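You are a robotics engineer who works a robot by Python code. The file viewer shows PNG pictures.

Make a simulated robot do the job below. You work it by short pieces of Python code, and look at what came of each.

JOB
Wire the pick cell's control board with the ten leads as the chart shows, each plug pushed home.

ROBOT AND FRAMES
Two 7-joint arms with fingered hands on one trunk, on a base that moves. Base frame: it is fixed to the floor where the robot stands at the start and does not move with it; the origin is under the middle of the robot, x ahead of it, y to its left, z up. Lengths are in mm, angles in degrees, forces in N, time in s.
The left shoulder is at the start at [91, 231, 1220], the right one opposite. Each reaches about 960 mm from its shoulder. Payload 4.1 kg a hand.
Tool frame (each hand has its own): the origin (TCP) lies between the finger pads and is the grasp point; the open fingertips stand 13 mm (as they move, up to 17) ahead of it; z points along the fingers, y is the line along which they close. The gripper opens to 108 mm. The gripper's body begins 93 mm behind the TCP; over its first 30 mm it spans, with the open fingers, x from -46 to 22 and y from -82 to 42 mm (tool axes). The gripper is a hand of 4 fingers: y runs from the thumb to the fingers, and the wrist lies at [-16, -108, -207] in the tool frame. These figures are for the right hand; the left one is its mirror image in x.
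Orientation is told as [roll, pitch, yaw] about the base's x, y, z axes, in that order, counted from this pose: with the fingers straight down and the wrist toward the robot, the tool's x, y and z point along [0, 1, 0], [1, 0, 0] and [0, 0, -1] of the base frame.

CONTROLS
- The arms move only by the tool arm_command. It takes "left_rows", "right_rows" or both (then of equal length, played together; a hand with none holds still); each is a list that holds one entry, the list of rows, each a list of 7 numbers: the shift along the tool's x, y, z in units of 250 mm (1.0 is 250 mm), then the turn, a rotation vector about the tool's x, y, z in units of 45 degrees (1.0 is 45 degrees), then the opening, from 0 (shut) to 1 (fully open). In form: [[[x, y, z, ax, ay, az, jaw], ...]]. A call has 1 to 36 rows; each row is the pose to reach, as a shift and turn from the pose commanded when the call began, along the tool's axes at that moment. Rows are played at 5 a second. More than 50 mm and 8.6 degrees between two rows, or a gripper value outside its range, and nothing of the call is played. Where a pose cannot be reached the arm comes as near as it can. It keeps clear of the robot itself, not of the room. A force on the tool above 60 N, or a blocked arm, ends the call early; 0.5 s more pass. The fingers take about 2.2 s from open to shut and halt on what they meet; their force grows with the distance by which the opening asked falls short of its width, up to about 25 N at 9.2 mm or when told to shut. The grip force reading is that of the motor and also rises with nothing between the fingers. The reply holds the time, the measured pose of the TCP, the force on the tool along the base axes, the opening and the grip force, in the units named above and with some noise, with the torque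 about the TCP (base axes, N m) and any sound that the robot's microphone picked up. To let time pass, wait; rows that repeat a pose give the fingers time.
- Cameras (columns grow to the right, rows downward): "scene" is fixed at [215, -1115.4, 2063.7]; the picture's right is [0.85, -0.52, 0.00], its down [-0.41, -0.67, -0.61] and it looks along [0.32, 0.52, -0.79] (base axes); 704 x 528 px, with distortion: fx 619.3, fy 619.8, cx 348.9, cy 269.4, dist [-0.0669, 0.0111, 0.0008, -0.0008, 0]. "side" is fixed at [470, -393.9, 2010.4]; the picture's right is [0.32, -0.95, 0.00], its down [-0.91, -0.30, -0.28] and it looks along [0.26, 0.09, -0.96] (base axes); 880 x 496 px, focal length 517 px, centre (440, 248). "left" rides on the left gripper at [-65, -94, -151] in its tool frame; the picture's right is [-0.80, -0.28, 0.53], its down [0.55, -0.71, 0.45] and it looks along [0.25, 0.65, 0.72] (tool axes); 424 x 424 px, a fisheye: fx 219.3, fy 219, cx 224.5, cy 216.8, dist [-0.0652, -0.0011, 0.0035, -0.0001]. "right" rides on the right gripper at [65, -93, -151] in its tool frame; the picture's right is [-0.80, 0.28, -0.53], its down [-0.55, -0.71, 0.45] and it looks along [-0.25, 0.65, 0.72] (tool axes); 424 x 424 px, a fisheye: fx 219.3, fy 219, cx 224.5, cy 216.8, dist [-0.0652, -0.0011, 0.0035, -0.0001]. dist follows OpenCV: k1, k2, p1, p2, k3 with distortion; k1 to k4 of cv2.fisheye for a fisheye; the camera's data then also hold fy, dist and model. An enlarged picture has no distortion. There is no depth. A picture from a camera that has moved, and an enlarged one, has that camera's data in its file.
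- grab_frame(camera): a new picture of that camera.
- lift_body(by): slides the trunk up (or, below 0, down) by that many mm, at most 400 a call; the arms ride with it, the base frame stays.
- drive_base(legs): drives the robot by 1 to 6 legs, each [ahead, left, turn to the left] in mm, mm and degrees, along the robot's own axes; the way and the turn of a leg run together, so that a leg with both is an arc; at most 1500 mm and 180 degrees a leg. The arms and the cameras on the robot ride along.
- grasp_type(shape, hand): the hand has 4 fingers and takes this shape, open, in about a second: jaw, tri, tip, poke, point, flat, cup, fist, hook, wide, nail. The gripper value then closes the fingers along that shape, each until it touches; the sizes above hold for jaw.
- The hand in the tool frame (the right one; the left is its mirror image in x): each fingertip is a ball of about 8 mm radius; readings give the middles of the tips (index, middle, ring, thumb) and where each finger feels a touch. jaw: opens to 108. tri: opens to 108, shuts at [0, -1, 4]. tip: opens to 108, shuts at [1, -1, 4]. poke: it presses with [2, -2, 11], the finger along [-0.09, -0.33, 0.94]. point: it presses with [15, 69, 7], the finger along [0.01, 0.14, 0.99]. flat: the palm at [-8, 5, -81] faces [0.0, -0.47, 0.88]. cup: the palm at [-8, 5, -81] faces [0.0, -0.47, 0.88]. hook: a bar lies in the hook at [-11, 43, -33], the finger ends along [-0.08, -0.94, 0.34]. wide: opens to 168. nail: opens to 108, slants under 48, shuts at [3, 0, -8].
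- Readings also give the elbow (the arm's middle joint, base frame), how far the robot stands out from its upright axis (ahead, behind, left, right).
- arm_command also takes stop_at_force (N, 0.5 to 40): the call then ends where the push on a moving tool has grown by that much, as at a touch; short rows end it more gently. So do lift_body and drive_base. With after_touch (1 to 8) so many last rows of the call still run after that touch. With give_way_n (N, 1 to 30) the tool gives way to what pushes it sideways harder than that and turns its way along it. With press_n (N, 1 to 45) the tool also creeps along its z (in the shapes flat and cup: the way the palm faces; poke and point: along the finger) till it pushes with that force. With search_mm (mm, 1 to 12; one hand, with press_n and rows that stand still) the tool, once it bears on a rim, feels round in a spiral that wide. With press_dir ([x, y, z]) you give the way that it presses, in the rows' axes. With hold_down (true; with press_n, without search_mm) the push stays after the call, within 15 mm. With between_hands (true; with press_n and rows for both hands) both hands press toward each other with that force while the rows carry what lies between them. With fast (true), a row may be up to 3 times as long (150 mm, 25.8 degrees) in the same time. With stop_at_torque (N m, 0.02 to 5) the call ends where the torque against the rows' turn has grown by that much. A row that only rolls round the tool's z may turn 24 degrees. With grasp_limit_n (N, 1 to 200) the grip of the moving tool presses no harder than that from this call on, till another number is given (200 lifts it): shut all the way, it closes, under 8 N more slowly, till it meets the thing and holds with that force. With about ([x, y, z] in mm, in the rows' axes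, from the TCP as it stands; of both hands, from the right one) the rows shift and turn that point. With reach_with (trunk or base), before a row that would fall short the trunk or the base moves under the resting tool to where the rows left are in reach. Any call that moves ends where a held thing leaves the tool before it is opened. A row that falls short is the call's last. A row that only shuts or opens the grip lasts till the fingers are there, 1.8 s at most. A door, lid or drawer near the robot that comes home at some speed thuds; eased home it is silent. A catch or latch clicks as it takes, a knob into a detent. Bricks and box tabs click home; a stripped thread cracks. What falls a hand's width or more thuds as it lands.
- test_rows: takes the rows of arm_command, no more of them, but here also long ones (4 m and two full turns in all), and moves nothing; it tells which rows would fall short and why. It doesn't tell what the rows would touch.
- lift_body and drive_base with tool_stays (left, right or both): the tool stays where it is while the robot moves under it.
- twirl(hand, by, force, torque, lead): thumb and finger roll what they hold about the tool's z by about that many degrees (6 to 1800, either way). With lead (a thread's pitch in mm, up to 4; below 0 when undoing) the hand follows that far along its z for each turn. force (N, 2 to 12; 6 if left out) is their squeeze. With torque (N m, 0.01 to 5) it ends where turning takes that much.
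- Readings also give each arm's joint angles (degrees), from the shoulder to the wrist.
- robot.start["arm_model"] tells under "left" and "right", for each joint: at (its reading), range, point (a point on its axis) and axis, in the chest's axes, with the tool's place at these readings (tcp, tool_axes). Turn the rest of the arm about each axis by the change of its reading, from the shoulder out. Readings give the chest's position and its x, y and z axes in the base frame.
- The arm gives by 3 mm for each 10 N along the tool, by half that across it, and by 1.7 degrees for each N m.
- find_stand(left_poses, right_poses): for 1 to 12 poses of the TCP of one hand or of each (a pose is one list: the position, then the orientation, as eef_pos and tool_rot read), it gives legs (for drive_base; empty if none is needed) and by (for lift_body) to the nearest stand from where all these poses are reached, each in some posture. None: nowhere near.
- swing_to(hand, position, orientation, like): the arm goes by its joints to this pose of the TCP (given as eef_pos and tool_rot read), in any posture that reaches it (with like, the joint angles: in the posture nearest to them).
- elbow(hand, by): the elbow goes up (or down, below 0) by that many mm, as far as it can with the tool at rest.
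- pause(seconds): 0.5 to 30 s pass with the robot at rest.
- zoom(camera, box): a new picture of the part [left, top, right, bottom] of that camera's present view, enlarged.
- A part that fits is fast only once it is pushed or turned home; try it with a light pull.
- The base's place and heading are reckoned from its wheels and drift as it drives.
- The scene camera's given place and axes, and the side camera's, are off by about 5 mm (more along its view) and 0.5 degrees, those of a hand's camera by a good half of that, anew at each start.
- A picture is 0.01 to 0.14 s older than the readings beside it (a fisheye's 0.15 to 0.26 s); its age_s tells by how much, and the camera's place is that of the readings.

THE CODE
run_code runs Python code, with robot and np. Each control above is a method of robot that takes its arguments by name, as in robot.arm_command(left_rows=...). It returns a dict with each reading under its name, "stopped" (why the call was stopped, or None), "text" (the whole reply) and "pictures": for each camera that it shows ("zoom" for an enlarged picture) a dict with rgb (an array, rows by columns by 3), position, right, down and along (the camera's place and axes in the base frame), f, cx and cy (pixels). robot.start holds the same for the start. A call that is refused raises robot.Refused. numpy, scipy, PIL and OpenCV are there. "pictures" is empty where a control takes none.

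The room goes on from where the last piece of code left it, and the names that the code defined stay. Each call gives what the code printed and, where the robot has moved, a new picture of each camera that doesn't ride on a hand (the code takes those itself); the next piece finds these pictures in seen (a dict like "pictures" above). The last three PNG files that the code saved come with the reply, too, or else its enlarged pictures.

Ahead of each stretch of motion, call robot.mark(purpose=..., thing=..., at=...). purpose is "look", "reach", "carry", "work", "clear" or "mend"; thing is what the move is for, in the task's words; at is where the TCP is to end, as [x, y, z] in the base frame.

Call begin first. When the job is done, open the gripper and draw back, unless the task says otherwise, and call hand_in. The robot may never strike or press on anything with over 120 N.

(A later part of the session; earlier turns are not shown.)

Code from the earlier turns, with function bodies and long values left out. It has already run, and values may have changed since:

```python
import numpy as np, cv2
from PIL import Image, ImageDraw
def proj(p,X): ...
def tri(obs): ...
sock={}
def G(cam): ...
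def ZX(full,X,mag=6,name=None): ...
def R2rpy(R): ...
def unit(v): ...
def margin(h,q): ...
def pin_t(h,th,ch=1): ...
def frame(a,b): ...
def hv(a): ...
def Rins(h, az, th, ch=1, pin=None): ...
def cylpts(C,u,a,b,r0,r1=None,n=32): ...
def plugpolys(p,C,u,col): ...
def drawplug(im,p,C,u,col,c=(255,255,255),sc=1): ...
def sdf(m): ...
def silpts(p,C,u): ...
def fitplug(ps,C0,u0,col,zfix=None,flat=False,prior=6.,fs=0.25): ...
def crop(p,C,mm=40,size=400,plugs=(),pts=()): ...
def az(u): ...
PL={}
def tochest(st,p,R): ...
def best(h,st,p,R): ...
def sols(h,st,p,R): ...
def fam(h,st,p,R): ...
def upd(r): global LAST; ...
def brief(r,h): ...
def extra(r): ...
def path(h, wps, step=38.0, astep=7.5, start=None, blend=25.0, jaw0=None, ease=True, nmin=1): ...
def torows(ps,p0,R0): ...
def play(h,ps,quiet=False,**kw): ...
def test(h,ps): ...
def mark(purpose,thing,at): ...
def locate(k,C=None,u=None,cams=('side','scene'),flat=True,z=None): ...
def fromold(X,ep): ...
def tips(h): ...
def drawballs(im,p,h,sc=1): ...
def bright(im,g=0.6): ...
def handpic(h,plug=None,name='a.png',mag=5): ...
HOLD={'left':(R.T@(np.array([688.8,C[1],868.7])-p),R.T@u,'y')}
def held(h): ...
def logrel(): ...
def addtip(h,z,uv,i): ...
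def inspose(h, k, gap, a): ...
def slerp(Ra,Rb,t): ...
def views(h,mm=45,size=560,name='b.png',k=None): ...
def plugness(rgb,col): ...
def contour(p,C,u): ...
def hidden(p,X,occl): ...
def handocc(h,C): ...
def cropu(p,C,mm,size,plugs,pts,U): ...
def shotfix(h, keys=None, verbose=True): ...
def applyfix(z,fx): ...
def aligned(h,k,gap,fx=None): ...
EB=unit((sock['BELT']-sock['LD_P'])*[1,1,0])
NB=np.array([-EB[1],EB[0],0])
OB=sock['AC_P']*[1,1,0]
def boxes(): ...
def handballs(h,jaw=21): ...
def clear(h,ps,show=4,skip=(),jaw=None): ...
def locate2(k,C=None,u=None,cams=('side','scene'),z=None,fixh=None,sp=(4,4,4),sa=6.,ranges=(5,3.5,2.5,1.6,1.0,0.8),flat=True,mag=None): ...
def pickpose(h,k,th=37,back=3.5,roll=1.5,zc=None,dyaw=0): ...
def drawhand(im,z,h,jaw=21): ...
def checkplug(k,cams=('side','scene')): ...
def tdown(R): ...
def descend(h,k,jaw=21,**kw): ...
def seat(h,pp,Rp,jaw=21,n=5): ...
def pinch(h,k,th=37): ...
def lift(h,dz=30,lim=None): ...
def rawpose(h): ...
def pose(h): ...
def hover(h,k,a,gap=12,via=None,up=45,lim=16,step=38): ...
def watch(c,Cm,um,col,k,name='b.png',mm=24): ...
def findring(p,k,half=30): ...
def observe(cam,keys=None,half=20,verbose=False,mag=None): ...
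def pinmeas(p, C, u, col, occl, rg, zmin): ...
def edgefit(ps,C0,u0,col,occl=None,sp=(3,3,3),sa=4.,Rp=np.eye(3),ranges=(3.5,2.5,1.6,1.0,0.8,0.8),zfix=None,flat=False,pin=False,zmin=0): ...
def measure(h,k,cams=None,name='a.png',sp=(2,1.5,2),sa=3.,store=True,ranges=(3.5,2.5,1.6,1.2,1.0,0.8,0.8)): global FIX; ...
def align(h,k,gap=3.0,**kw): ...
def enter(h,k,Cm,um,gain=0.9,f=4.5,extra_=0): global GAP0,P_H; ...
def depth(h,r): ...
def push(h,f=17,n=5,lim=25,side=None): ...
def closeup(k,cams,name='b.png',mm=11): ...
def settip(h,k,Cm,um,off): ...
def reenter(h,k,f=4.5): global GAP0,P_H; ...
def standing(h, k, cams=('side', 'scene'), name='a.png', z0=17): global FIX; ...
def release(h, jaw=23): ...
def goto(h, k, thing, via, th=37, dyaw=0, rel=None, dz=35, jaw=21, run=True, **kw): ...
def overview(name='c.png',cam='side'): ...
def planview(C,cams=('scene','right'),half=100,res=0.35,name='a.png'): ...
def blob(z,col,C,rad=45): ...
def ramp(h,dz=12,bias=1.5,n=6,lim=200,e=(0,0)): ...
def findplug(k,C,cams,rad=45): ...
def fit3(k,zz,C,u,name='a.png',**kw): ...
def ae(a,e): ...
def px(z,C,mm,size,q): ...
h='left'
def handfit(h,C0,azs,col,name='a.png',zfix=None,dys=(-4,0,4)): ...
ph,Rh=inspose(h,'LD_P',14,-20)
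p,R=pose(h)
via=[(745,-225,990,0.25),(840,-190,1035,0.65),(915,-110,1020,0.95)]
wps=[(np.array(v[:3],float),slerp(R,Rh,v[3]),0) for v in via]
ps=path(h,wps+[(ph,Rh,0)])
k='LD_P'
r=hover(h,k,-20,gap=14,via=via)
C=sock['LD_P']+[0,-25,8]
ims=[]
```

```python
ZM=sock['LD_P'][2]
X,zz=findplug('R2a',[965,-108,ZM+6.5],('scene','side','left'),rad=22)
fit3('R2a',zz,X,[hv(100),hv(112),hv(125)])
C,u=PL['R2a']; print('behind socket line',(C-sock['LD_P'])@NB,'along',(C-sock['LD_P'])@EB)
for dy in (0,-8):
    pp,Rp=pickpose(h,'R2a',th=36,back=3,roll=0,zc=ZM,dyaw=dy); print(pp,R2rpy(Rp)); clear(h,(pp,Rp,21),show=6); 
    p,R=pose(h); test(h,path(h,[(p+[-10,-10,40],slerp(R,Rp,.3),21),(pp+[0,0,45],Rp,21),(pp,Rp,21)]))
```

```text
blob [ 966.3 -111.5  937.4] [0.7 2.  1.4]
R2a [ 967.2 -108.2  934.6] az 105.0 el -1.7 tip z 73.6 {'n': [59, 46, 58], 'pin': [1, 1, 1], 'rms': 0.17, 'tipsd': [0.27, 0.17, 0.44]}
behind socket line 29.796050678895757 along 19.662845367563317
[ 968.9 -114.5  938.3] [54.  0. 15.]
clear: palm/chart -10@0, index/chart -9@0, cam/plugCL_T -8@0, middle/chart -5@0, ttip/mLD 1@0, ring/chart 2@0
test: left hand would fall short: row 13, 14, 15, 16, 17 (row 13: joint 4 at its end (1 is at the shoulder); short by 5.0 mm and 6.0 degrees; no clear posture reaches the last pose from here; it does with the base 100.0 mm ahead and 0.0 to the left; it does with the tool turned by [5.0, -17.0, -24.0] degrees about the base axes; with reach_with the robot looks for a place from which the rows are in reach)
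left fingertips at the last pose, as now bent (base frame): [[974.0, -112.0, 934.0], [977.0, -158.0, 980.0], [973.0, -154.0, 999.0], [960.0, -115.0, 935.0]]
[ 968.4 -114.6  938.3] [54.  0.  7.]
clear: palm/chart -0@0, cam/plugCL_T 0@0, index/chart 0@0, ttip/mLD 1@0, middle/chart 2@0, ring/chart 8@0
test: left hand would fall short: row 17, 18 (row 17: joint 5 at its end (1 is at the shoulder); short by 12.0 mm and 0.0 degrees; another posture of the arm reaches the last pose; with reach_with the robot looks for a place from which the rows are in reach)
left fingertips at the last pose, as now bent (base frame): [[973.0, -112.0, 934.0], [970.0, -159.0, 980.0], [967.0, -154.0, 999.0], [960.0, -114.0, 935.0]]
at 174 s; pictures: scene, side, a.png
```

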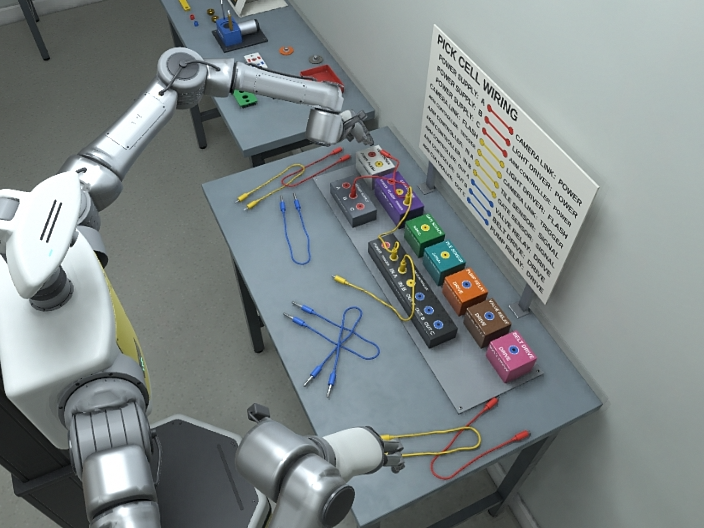

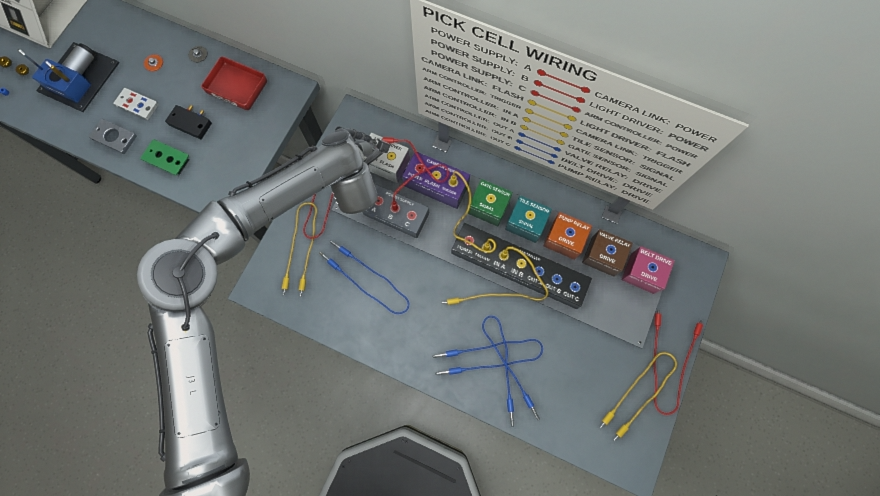

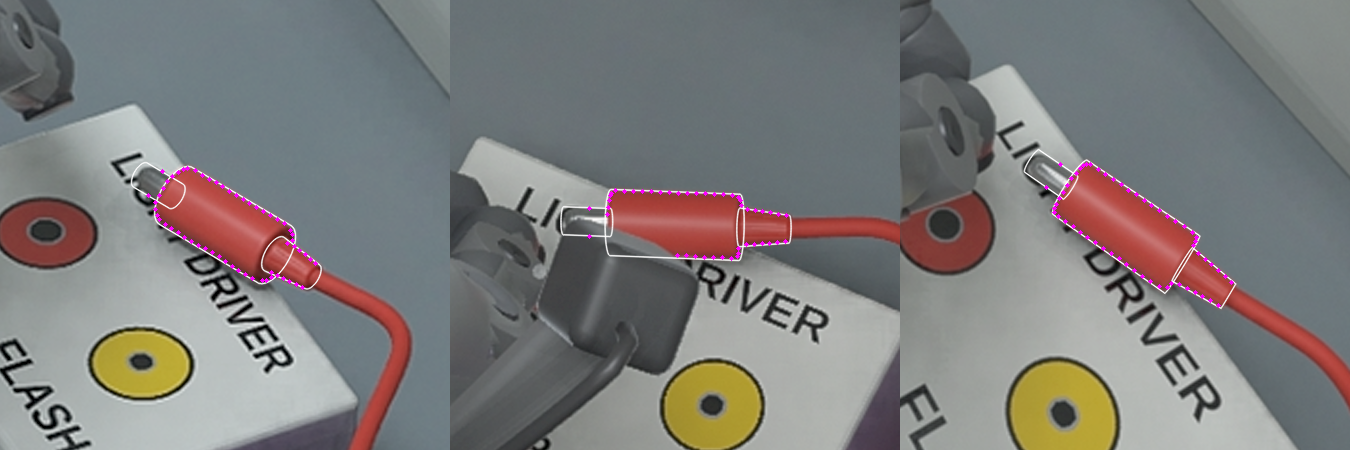

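```python
p,R=pose(h)
for th in (45,52,60):
  for dy in (0,-6):
    for roll in (0,-5,5):
        pp,Rp=pickpose(h,'R2a',th=th,back=3,roll=roll,zc=ZM,dyaw=dy); print(th,dy,roll,R2rpy(Rp).round(),'idx-thumb dz',round((Rp@[0,26,0])[2],1),end=' '); clear(h,(pp,Rp,21),show=3,skip=('mLD',))
        ps=path(h,[(p+[-10,-10,40],slerp(R,Rp,.3),21),(pp+[0,0,45],Rp,21),(pp,Rp,21)]); t=robot.test_rows(left_rows=[torows(ps,p,R)])['text']; print('    ',t.split('\n')[0][:150])
```

```text
45 0 0 [45.  0. 15.] idx-thumb dz 0.0 clear: palm/chart -7@0, index/chart -6@0, middle/chart -2@0
     left hand would fall short: row 13, 14, 15, 16 (row 13: joint 4 at its end (1 is at the shoulder); short by 4.0 mm and 4.0 degrees; the last pose is i
45 0 -5 [45.  5. 15.] idx-thumb dz -2.3 clear: palm/chart -12@0, index/chart -10@0, middle/chart -7@0
     left hand would fall short: row 12, 13, 14, 15, 16 (row 12: joint 4 at its end (1 is at the shoulder); short by 3.0 mm and 3.0 degrees; no clear postu
45 0 5 [45. -5. 15.] idx-thumb dz 2.3 clear: palm/chart -2@0, index/chart -1@0, middle/chart 4@0
     left hand would fall short: row 14, 15, 16 (row 14: joint 4 at its end (1 is at the shoulder); short by 5.0 mm and 2.0 degrees; another posture of the
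45 -6 0 [45.  0.  9.] idx-thumb dz 0.0 clear: palm/chart -1@0, index/chart -0@0, middle/chart 3@0
     every row is in reach
45 -6 -5 [45.  5.  9.] idx-thumb dz -2.3 clear: palm/chart -6@0, index/chart -4@0, middle/chart -3@0
     left hand would fall short: row 15, 16, 17 (row 15: joint 4 at its end (1 is at the shoulder); short by 14.0 mm and 7.0 degrees; the last pose is in r
45 -6 5 [45. -5.  9.] idx-thumb dz 2.3 clear: index/chart 5@0, palm/chart 5@0, middle/chart 9@0
     every row is in reach
52 0 0 [38.  0. 15.] idx-thumb dz 0.0 clear: palm/chart -4@0, index/chart -3@0, middle/chart 2@0
     left hand would fall short: row 13, 14, 15 (row 13: joint 4 at its end (1 is at the shoulder); short by 7.0 mm and 3.0 degrees; another posture of the
52 0 -5 [38.  5. 15.] idx-thumb dz -2.3 clear: palm/chart -10@0, index/chart -8@0, middle/chart -2@0
     left hand would fall short: row 13, 14, 15, 16 (row 13: joint 4 at its end (1 is at the shoulder); short by 6.0 mm and 6.0 degrees; no clear posture r
52 0 5 [38. -5. 15.] idx-thumb dz 2.3 clear: palm/chart 2@0, index/chart 2@0, middle/chart 8@0
     every row is in reach
52 -6 0 [38.  0.  9.] idx-thumb dz 0.0 clear: palm/chart 2@0, index/chart 2@0, middle/chart 5@0
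     every row is in reach
52 -6 -5 [38.  5.  9.] idx-thumb dz -2.3 clear: palm/chart -4@0, index/chart -3@0, middle/chart -1@0
     left hand would fall short: row 14, 15, 16 (row 14: joint 4, 7 at its end (1 is at the shoulder); short by 7.0 mm and 3.0 degrees; another posture of 
52 -6 5 [38. -5.  9.] idx-thumb dz 2.3 clear: index/chart 7@0, palm/chart 8@0, middle/chart 12@0
     every row is in reach
60 0 0 [30.  0. 15.] idx-thumb dz 0.0 clear: palm/chart -0@0, index/chart 0@0, middle/chart 11@0
     every row is in reach
60 0 -5 [30.  5. 15.] idx-thumb dz -2.3 clear: palm/chart -7@0, index/chart -5@0, middle/chart 8@0
     left hand would fall short: row 13, 14, 15 (row 13: joint 4 at its end (1 is at the shoulder); short by 15.0 mm and 5.0 degrees; the last pose is in r
60 0 5 [30. -5. 15.] idx-thumb dz 2.3 clear: index/chart 6@0, palm/chart 6@0, middle/chart 15@0
     every row is in reach
60 -6 0 [30. -0.  9.] idx-thumb dz 0.0 clear: index/chart 4@0, palm/chart 4@0, middle/chart 11@0
     every row is in reach
60 -6 -5 [30.  5.  9.] idx-thumb dz -2.3 clear: palm/chart -2@0, index/chart -1@0, middle/chart 6@0
     every row is in reach
60 -6 5 [30. -5.  9.] idx-thumb dz 2.3 clear: index/chart 10@0, palm/chart 11@0, middle/chart 16@0
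     every row is in reach
at 174 s; pictures: scene, side
```

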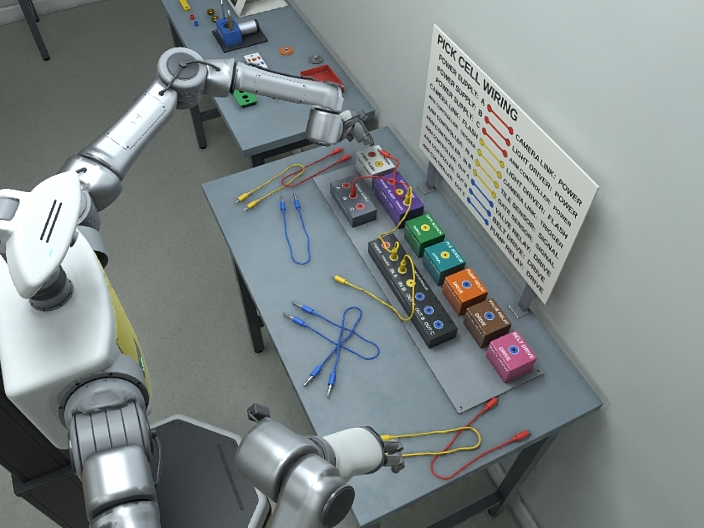

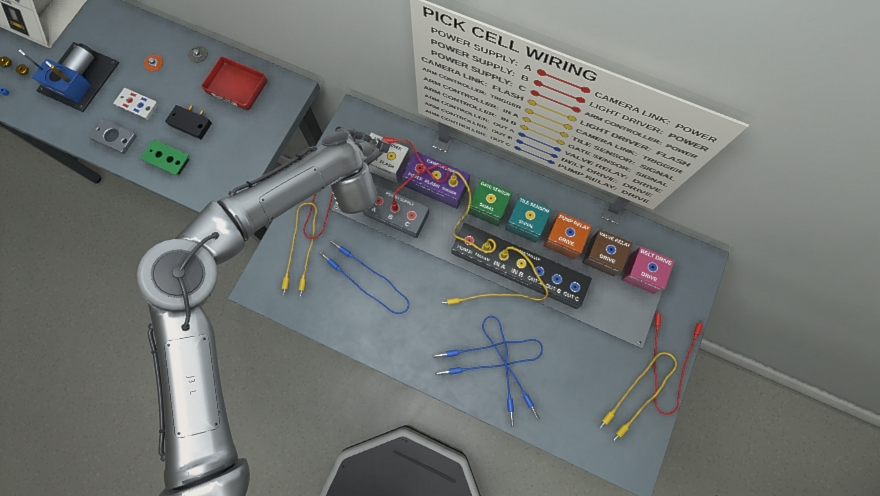

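```python
fs={c:G(c) for c in('side','scene')}
P=OB+EB*-225+NB*200; P[2]=1020
ims=[];zs={}
for c in('side','scene'):
    z=ZX(fs[c],P,3); zs[c]=z; im=z['rgb'].copy()
    for e in(-225,-125,-25):
      for zz_ in (980,1020,1060,1100):
        Q=OB+EB*e+NB*195; Q[2]=zz_; a=proj(z,Q)[0]; cv2.circle(im,(int(a[0]),int(a[1])),3,(255,0,0),-1)
    ims.append(im)
Image.fromarray(ims[0]).save('a.png'); Image.fromarray(ims[1]).save('b.png')
p,R=pose(h)
for th in (42,48):
  for dy in (-12,-17):
    for roll in (0,-4):
        pp,Rp=pickpose(h,'R2a',th=th,back=3,roll=roll,zc=ZM,dyaw=dy); print(th,dy,roll,R2rpy(Rp).round(),end=' '); clear(h,(pp,Rp,21),show=3,skip=('mLD',))
        ps=path(h,[(p+[-10,-10,40],slerp(R,Rp,.3),21),(pp+[0,0,45],Rp,21),(pp,Rp,21)]); t=robot.test_rows(left_rows=[torows(ps,p,R)])['text']; print('    ',t.split('\n')[0][:150])
```

```text
42 -12 0 [48.  0.  3.] clear: palm/chart 6@0, index/chart 6@0, middle/chart 8@0
     every row is in reach
42 -12 -4 [48.  4.  3.] clear: palm/chart 2@0, index/chart 2@0, middle/chart 3@0
     every row is in reach
42 -17 0 [48.  0. -2.] clear: index/chart 10@0, palm/chart 12@0, middle/chart 12@0
     every row is in reach
42 -17 -4 [48.  4. -2.] clear: middle/chart 8@0, index/chart 8@0, palm/chart 8@0
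     every row is in reach
48 -12 0 [42.  0.  3.] clear: index/chart 7@0, palm/chart 7@0, middle/chart 9@0
     every row is in reach
48 -12 -4 [42.  4.  3.] clear: palm/chart 2@0, index/chart 3@0, middle/chart 4@0
     every row is in reach
48 -17 0 [42.  0. -2.] clear: index/chart 10@0, palm/chart 13@0, middle/chart 13@0
     every row is in reach
48 -17 -4 [42.  4. -2.] clear: index/chart 8@0, middle/chart 8@0, palm/chart 8@0
     every row is in reach
at 174 s; pictures: scene, side, a.png, b.png
```

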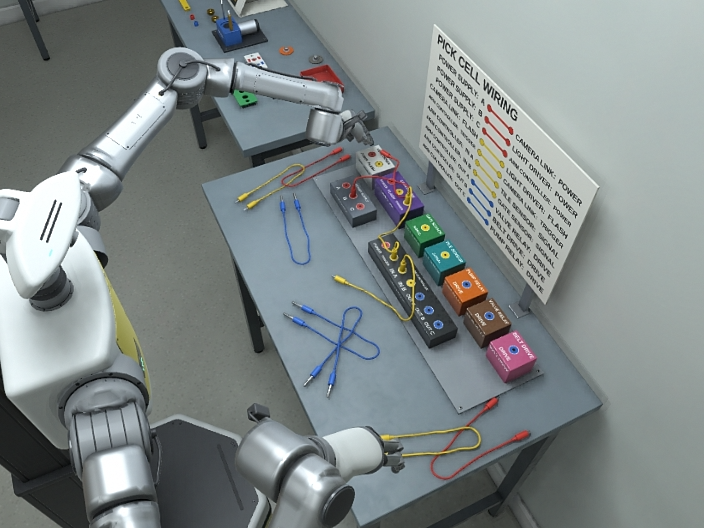

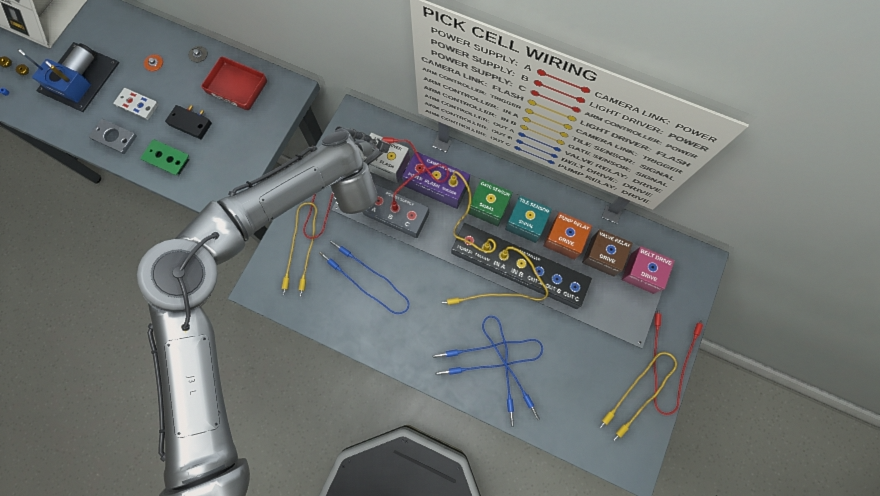

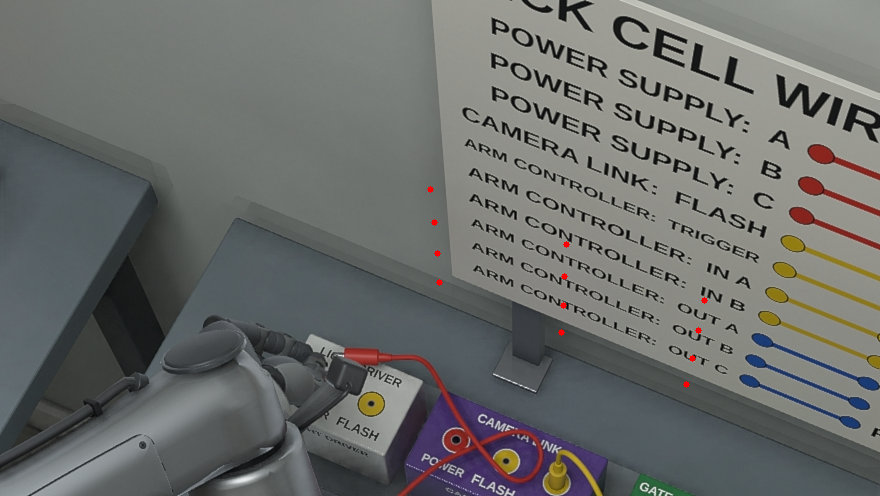

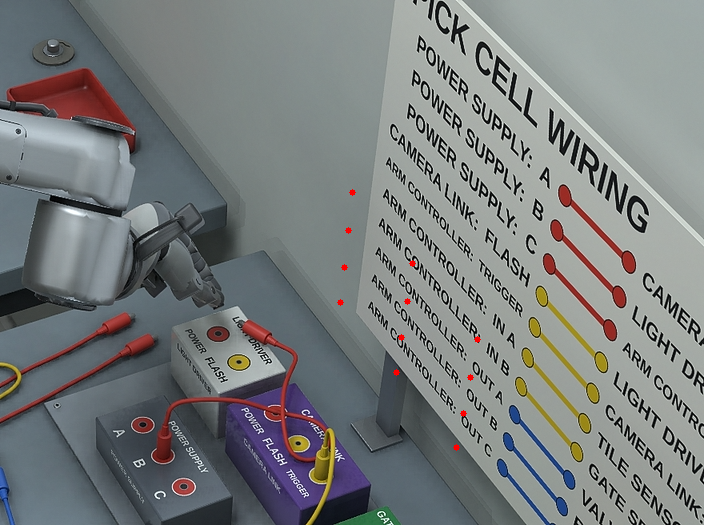

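```python
X,e=tri([(zs['side'],[452.5,276.5]),(zs['scene'],[357.5,312])]); print(X,e,(X-OB)@EB,(X-OB)@NB)
X,e=tri([(zs['side'],[821,153.5]),(zs['scene'],[565.5,195])]); print(X,e,(X-OB)@EB,(X-OB)@NB)
X,e=tri([(zs['side'],[749,380.5]),(zs['scene'],[502,466.5])]); print(X,e,(X-OB)@EB,(X-OB)@NB)
```

```text
[1040.2 -158.7  962.7] [0.7833386681102299, 0.7833386681099035] -223.48219256542475 213.12624982829104
[1013.2 -397.7 1262.5] [0.2909215538160826, 0.2909215538162234] 17.04511972032628 213.16133234316095
[1012.6 -396.7  988.5] [0.027318888841740836, 0.027318888841196393] 16.12836424350557 212.40607745437907
at 174 s; pictures: none, as the robot has not moved
```

```python
_boxes0=boxes
def boxes():
    B=_boxes0(); B['chart']=(-226,350,208,222,958,1335); B['post1']=(-170,-130,205,235,0,960); return B
pp,Rp=pickpose(h,'R2a',th=42,back=3,roll=-4,zc=ZM-1,dyaw=-12); clear(h,(pp,Rp,21),show=6)
names,A=handballs(h); X=pp+A[:,:3]@Rp.T
for n_,x,a in zip(names,X,A):
    if x[2]-a[3]<990 and n_ in('cam','wrist','thumb','palm'): print(n_,x.round(),a[3].round(),'bottom',round(x[2]-a[3]))
def drawh(im,z,h,p,R,jaw=21):
    n,A=handballs(h,jaw)
    for a in A:
        T=p+R@a[:3]; v=unit(T-z['position']); F=frame(v,[0.1,0.2,1]); t=np.linspace(0,2*np.pi,30)[:,None]
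        q=proj(z,T+a[3]*(np.cos(t)*F[:,1]+np.sin(t)*F[:,2])); cv2.polylines(im,[np.int32((q-0.5)*16)],True,(0,255,0),1,cv2.LINE_AA,4)
    return im
zs={c:ZX(G(c),[920,-200,960],4) for c in('side','scene')}
Image.fromarray(drawh(zs['side']['rgb'].copy(),zs['side'],h,pp,Rp)).save('a.png'); Image.fromarray(drawh(zs['scene']['rgb'].copy(),zs['scene'],h,pp,Rp)).save('b.png')
```

```text
clear: ttip/mLD 1@0, itip/mLD 8@0, palm/chart 15@0, thumb/mLD 15@0, index/chart 15@0, middle/chart 16@0
thumb [ 942. -128.  953.] 10.0 bottom 943
thumb [ 938. -135.  960.] 11.0 bottom 949
thumb [ 934. -143.  968.] 12.0 bottom 956
thumb [ 931. -150.  975.] 13.0 bottom 962
thumb [ 931. -150.  975.] 13.0 bottom 962
thumb [ 929. -160.  982.] 15.0 bottom 967
thumb [ 927. -170.  990.] 17.0 bottom 973
thumb [ 926. -180.  998.] 19.0 bottom 979
thumb [ 926. -180.  998.] 19.0 bottom 979
thumb [ 925. -187. 1007.] 20.0 bottom 987
palm [1003. -186.  991.] 14.0 bottom 977
palm [ 991. -191.  996.] 15.0 bottom 981
palm [ 979. -196. 1000.] 16.0 bottom 984
palm [ 967. -200. 1004.] 17.0 bottom 987
palm [ 967. -200. 1004.] 17.0 bottom 987
cam [ 886. -275.  997.] 19.0 bottom 978
cam [ 883. -276. 1003.] 18.0 bottom 985
at 174 s; pictures: a.png, b.png
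```

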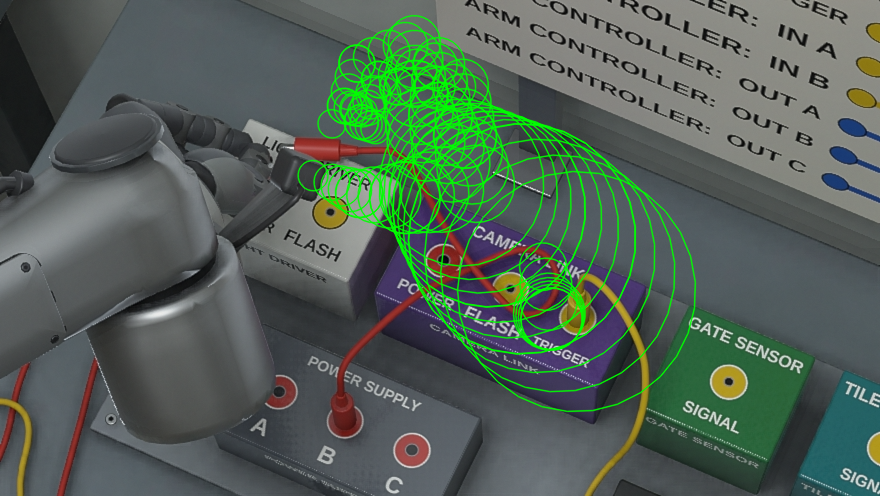

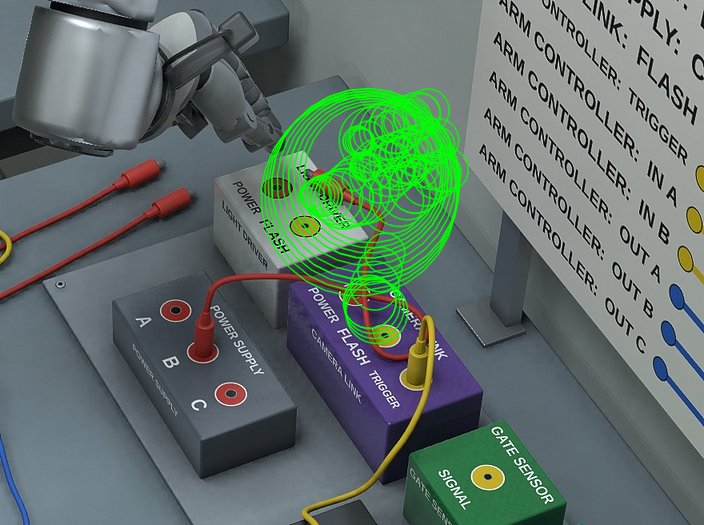

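```python
p,R=pose(h)
ps=path(h,[(p+[-5,-5,35],slerp(R,Rp,.25),21),(pp+[-8,5,62],slerp(R,Rp,.85),21),(pp+[0,0,28],Rp,21)]); ps+=[ps[-1]]*2
clear(h,ps); t=test(h,ps)
if 'every row' in t['text']:
    mark('mend','red lead, second plug',pp)
    r=play(h,ps,quiet=True,grasp_limit_n=6); brief(r,h)
    print(pose(h)[0]-pp-[0,0,28],R2rpy(pose(h)[1])-R2rpy(Rp))
    handpic(h,(PL['R2a'][0],PL['R2a'][1],'r'),'a.png',mag=4); shotfix(h)
```

```text
clear: palm/chart 15@15, index/chart 15@15, middle/chart 16@15, ring/chart 20@15
test: every row is in reach
left fingertips at the last pose, as now bent (base frame): [[973.0, -113.0, 961.0], [970.0, -154.0, 1012.0], [968.0, -147.0, 1030.0], [959.0, -114.0, 963.0]]
left t 178.8 pos [968.3, -114.2, 964.8] rot [48.2, 3.9, 3.5] F [-0.3, -0.4, 1.1] T [0.01, 0.02, 0.03] open 21.0 grip 0.0 q [89, 26, -107, 18, -111, 62, -165]  
[-0.1 -1.1  0.1] [ 0.2 -0.1  0.4]
shot 5 shift [-0.6  0.8 -1. ] rot [0.01, 0.11, 0.17] res 0.09
at 179 s; pictures: scene, side, a.png
```

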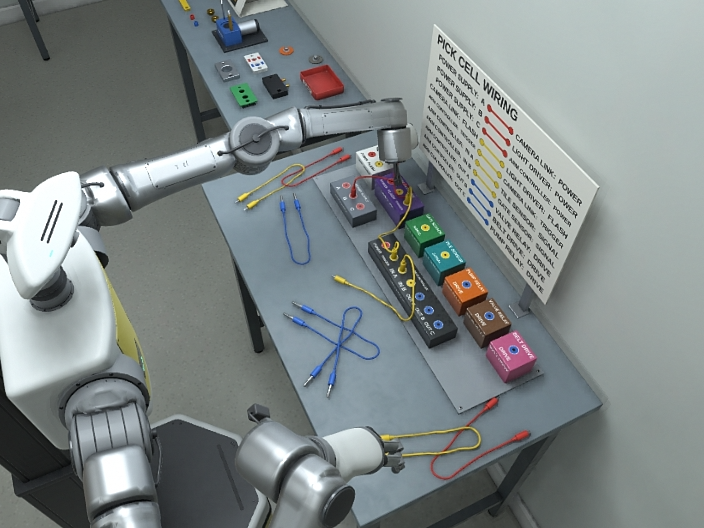

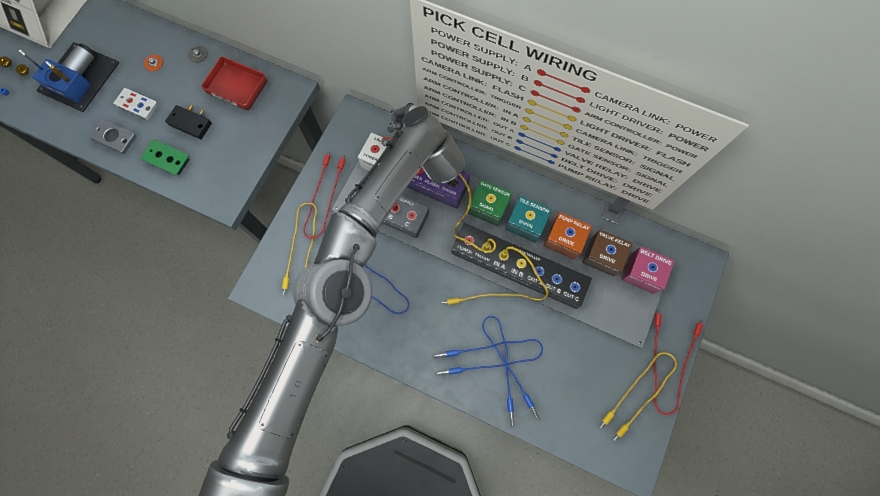

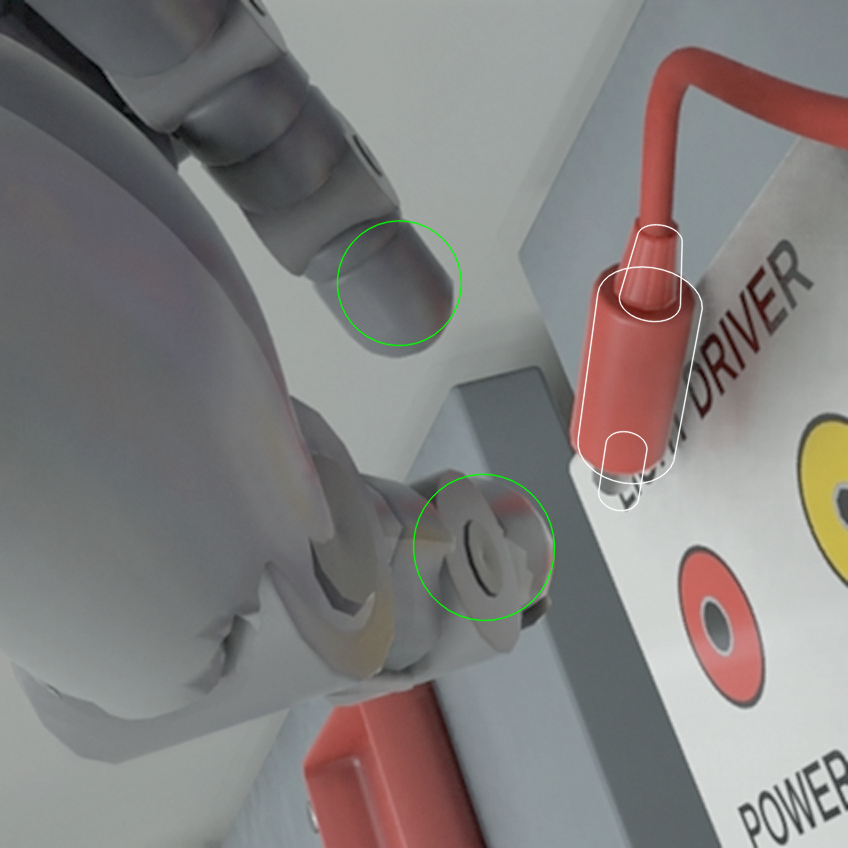

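```python
pp=pp+np.array([0.6,-0.3,0])
ps=path(h,[(pp+[0,0,3],Rp,21)],step=9,astep=4); ps+=[ps[-1]]
t=test(h,ps+[(pp+[0,0,-2],Rp,21)])
r=play(h,ps,quiet=True,stop_at_force=5); brief(r,h); print(' miss',pose(h)[0]-pp-[0,0,3],'touch',r.get(h+'_touch'),tips(h)[[0,3]]-[0,0,ZM])
handpic(h,(PL['R2a'][0],PL['R2a'][1],'r'),'a.png',mag=5); shotfix(h)
```

```text
test: every row is in reach
left fingertips at the last pose, as now bent (base frame): [[986.0, -110.0, 930.0], [969.0, -145.0, 976.0], [966.0, -140.0, 994.0], [949.0, -112.0, 934.0]]
left t 180.5 pos [968.3, -114.5, 938.9] rot [48.2, 4.0, 3.0] F [0.2, 0.5, 1.2] T [0.0, -0.01, 0.0] open 21.0 grip 0.0 q [87, 24, -107, 14, -111, 60, -165]  
 miss [-1.1  0.6 -0.9] touch None [[ 985.9 -110.5    7.7]
 [ 948.1 -112.1   11.5]]
shot 4 shift [-0.9 -0.8  0.9] rot [0.16, 0.08, -0.05] res 0.19
at 180 s; pictures: scene, side, a.png
```

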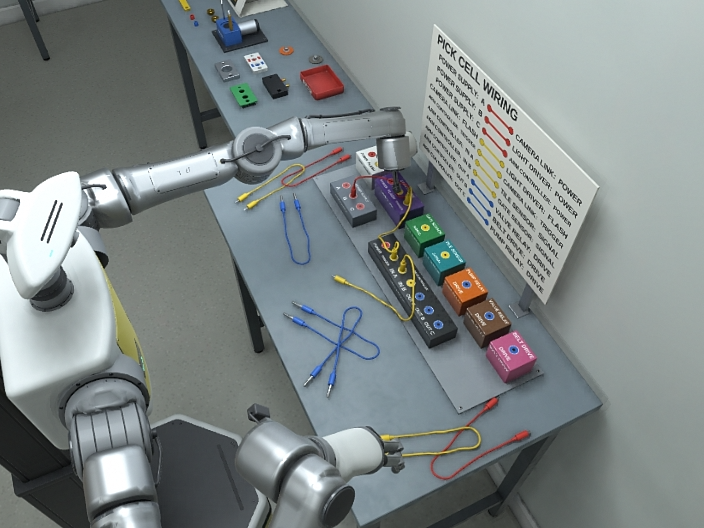

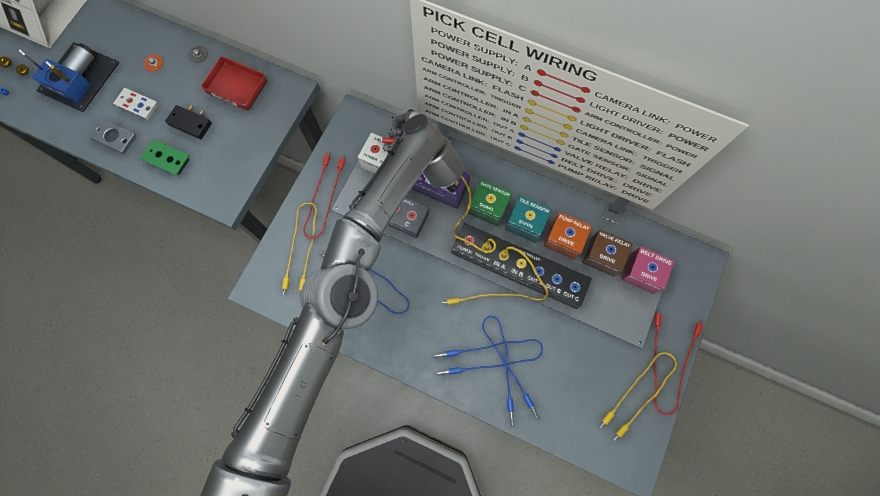

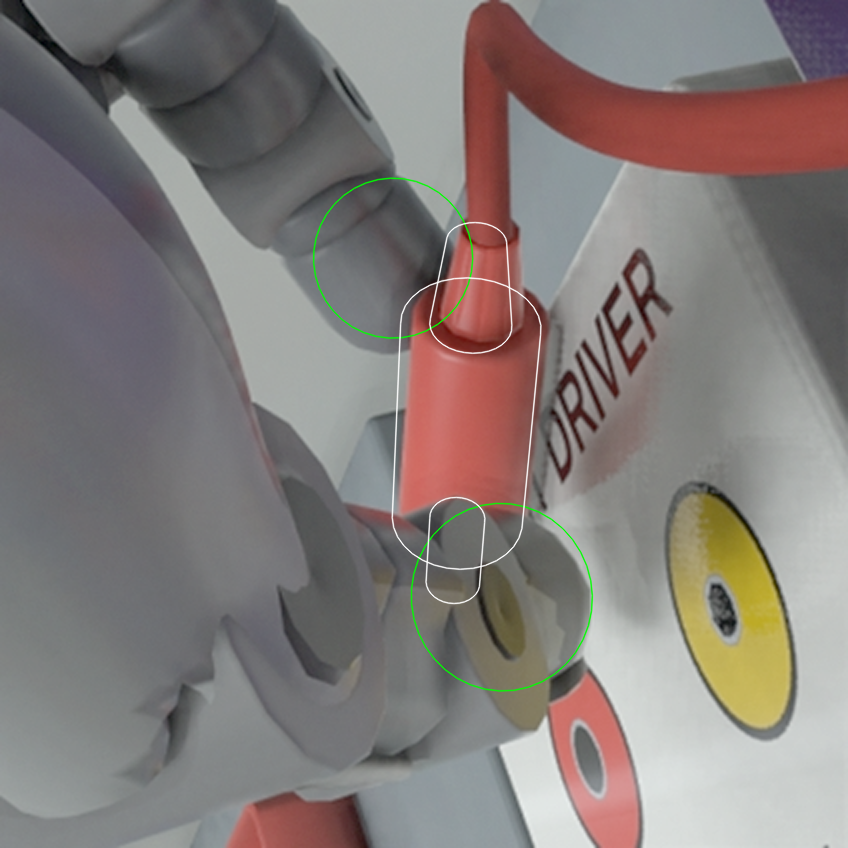

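```python
p,R=pose(h); pq=np.r_[p[0]+0.7,p[1]+0.8,pp[2]]
seat(h,pq,Rp)
if tips(h)[3,2]-ZM<9.8:
    PL['R2a']=(PL['R2a'][0],hv(93)); pinch(h,'R2a'); print(tips(h)[[0,3]]-[0,0,ZM])
    handpic(h,held(h),'a.png')
```

```text
left t 181.9 pos [968.4, -113.2, 935.2] rot [48.3, 4.0, 3.0] F [0.9, 0.4, 5.0] T [0.03, 0.1, -0.01] open 21.2 grip 0.0 q [86, 23, -107, 11, -111, 60, -167]  
 tips z [70.3 74. ] touch [None, None, None, [-3.1, -22.4, 12.8]] mean [0.64, -0.21, 1.19]
left t 183.6 pos [968.6, -113.6, 936.7] rot [48.3, 4.1, 3.0] F [-0.5, 1.5, 3.2] T [0.02, 0.07, -0.01] open 9.3 grip 6.4 q [86, 24, -107, 12, -111, 60, -167]  
 touch [[-1.7, 5.2, 4.7], None, None, [-0.7, -12.3, 7.2]] tips [[-0.5, 10.1, 3.9], [0.5, -15.1, 2.6]]
 hold [ 2.1 -3.6  4.8] [0.665, 0.002, 0.747]
[[ 978.  -110.     4.8]
 [ 953.  -111.7    8.2]]
at 184 s; pictures: scene, side, a.png
```

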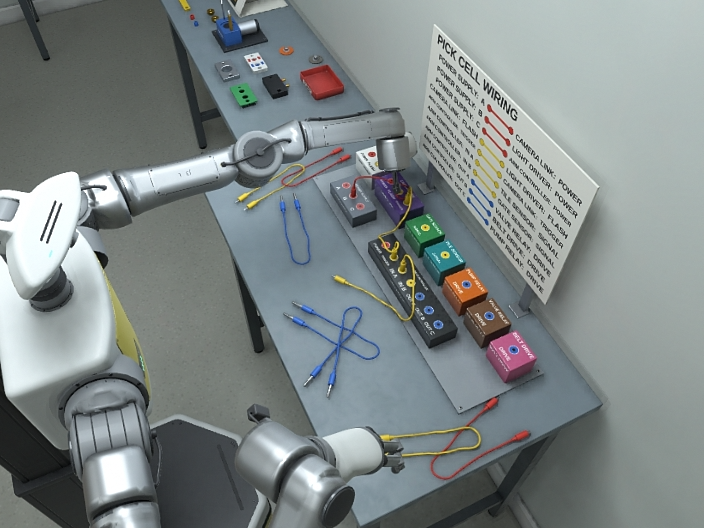

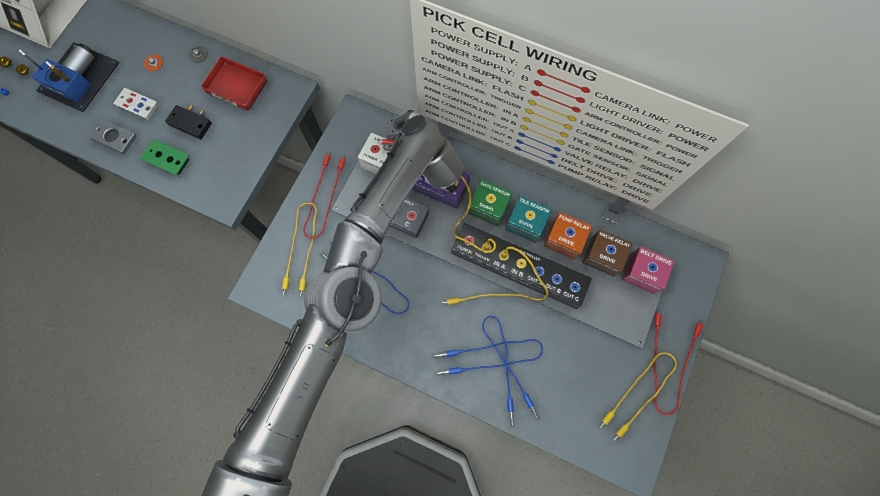

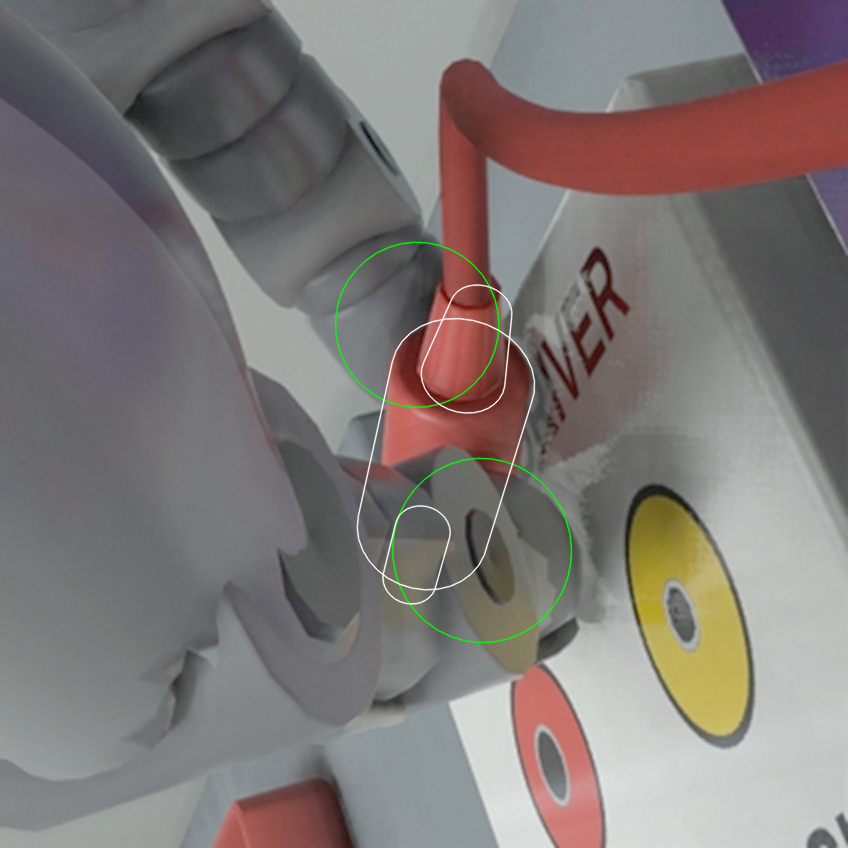

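```python
k='LD_P'; HOLD[h]=(np.array([2.3,-2.5,6.]),pin_t(h,42),'r')
ph,Rh=inspose(h,k,14,-55); mark('carry','red lead, second plug to LIGHT DRIVER POWER',ph)
p,R=pose(h)
r=play(h,[(p+d,R,0) for d in np.array([[0,0,2],[-1,0,5],[-4,1,9],[-8,2,12],[-10,3,13],[-10,3,13]])],quiet=True,grasp_limit_n=16); brief(r,h); print(r['left_touch'],r['left_fingertips'])
handpic(h,held(h),'a.png')
p,R=pose(h)
for a in (-20,-40,-55,-70):
    ph,Rh=inspose(h,k,14,a)
    via=[(950,-100,1000,0.25),(925,-60,1050,0.65),(932,-70,1015,0.95)]
    wps=[(np.array(v[:3],float),slerp(R,Rh,v[3]),0) for v in via]; ps=path(h,wps+[(ph,Rh,0),(ph-[0,0,35],Rh,0)]); print(a,len(ps)); clear(h,ps); test(h,ps);
```

```text
left t 185.1 pos [959.7, -110.8, 949.0] rot [48.0, 4.2, 2.9] F [0.3, 1.2, -0.1] T [0.0, 0.01, 0.04] open 7.2 grip 6.9 q [89, 29, -109, 25, -112, 62, -160]  
[[-1.0, 5.0, 4.1], None, None, [-0.6, -8.1, 4.9]] [[-1.1, 10.4, 3.4], [8.5, -1.8, -63.8], [27.8, -4.0, -71.1], [0.1, -13.8, 3.1]]
-20 18
clear: ttip/mLD -4@17, itip/mLD -4@17, index/mLD 8@17, thumb/mLD 10@17
test: every row is in reach
left fingertips at the last pose, as now bent (base frame): [[945.0, -72.0, 932.0], [891.0, -66.0, 975.0], [873.0, -62.0, 968.0], [935.0, -95.0, 932.0]]
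-40 17
clear: ttip/mLD -4@16, itip/mLD -4@16, index/mLD 8@16, thumb/mLD 10@16
test: every row is in reach
left fingertips at the last pose, as now bent (base frame): [[949.0, -75.0, 932.0], [900.0, -51.0, 975.0], [885.0, -40.0, 968.0], [932.0, -93.0, 932.0]]
-55 16
clear: ttip/mLD -4@15, itip/mLD -4@15, index/mLD 8@15, thumb/mLD 10@15
test: every row is in reach
left fingertips at the last pose, as now bent (base frame): [[951.0, -78.0, 932.0], [910.0, -42.0, 975.0], [898.0, -27.0, 968.0], [930.0, -91.0, 932.0]]
-70 16
clear: ttip/mLD -4@15, itip/mLD -4@15, index/mLD 8@15, thumb/mLD 10@15
test: every row is in reach
left fingertips at the last pose, as now bent (base frame): [[953.0, -81.0, 932.0], [922.0, -36.0, 976.0], [914.0, -19.0, 968.0], [929.0, -88.0, 932.0]]
at 185 s; pictures: scene, side, a.png
```

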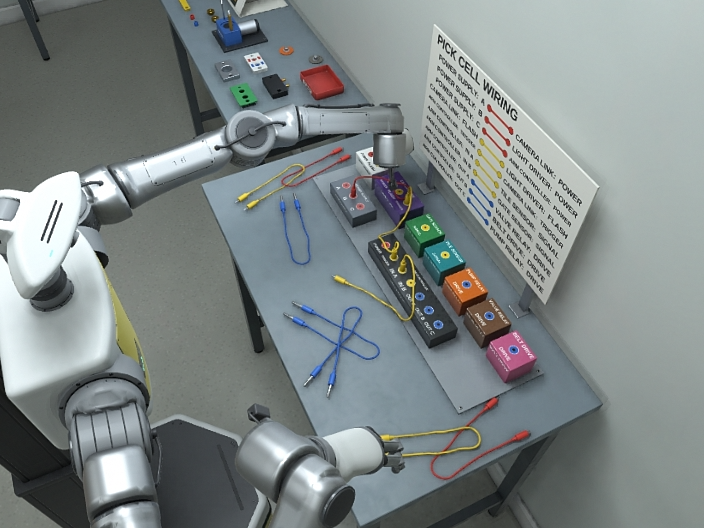

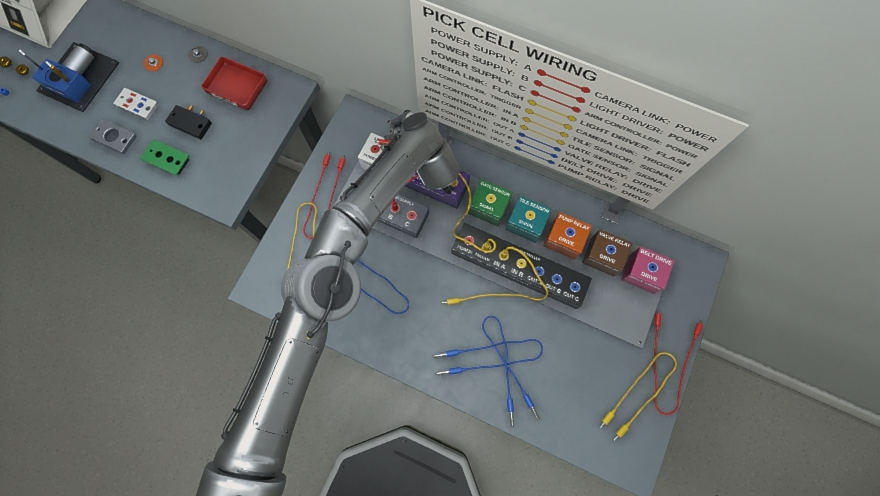

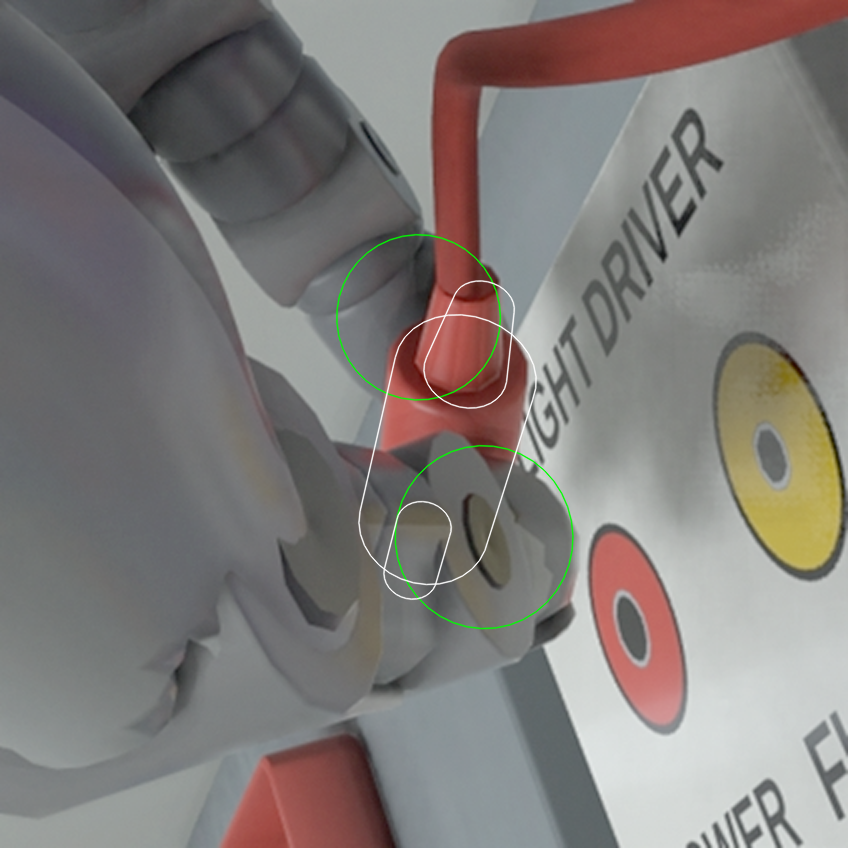

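```python
HOLD[h]=(np.array([1.5,-2.0,6.5]),pin_t(h,39),'r')
r=hover(h,k,-55,gap=14,via=[(950,-100,1005,0.25),(922,-45,1065,0.65),(930,-62,1020,0.95)],lim=12); print(r['left_fingertips'])
Cm,um=measure(h,k,sa=5)
```

```text
clear: itip/mLD 19@0, ttip/mLD 21@0
test: every row is in reach
left fingertips at the last pose, as now bent (base frame): [[950.0, -77.0, 967.0], [911.0, -43.0, 1013.0], [898.0, -29.0, 1006.0], [929.0, -91.0, 967.0]]
left t 189.3 pos [939.9, -80.0, 967.5] rot [-39.0, 0.1, 34.9] F [0.4, -0.4, 0.4] T [-0.01, 0.0, 0.02] open 5.5 grip 5.6 q [75, 68, -88, 61, -92, 24, -107]  
 touch [[-1.3, 4.8, 3.1], None, None, [0.2, -8.0, 4.7]] None
[[-1.1, 10.4, 3.4], [8.9, -2.0, -63.3], [27.8, -4.0, -71.1], [0.0, -13.7, 4.4]]
shot 6 shift [-0.3 -0.6 -0.8] rot [0.04, 0.01, -0.03] res 0.09
shot 7 shift [-2.   0.1 -0.1] rot [0.15, 0.0, 0.12] res 0.09
plug in tool [ 1.7 -3.7  5.2] theta 44.0 side -3.2 {'n': [27, 24, 33, 14], 'pin': [0, 0, 0, 1], 'rms': 0.15, 'tipsd': [0.53, 0.48, 0.26]}
tip - socket [-4.5  0.6 13.4] lean xy deg [-5.6  2.2]
at 190 s; pictures: scene, side, a.png
```

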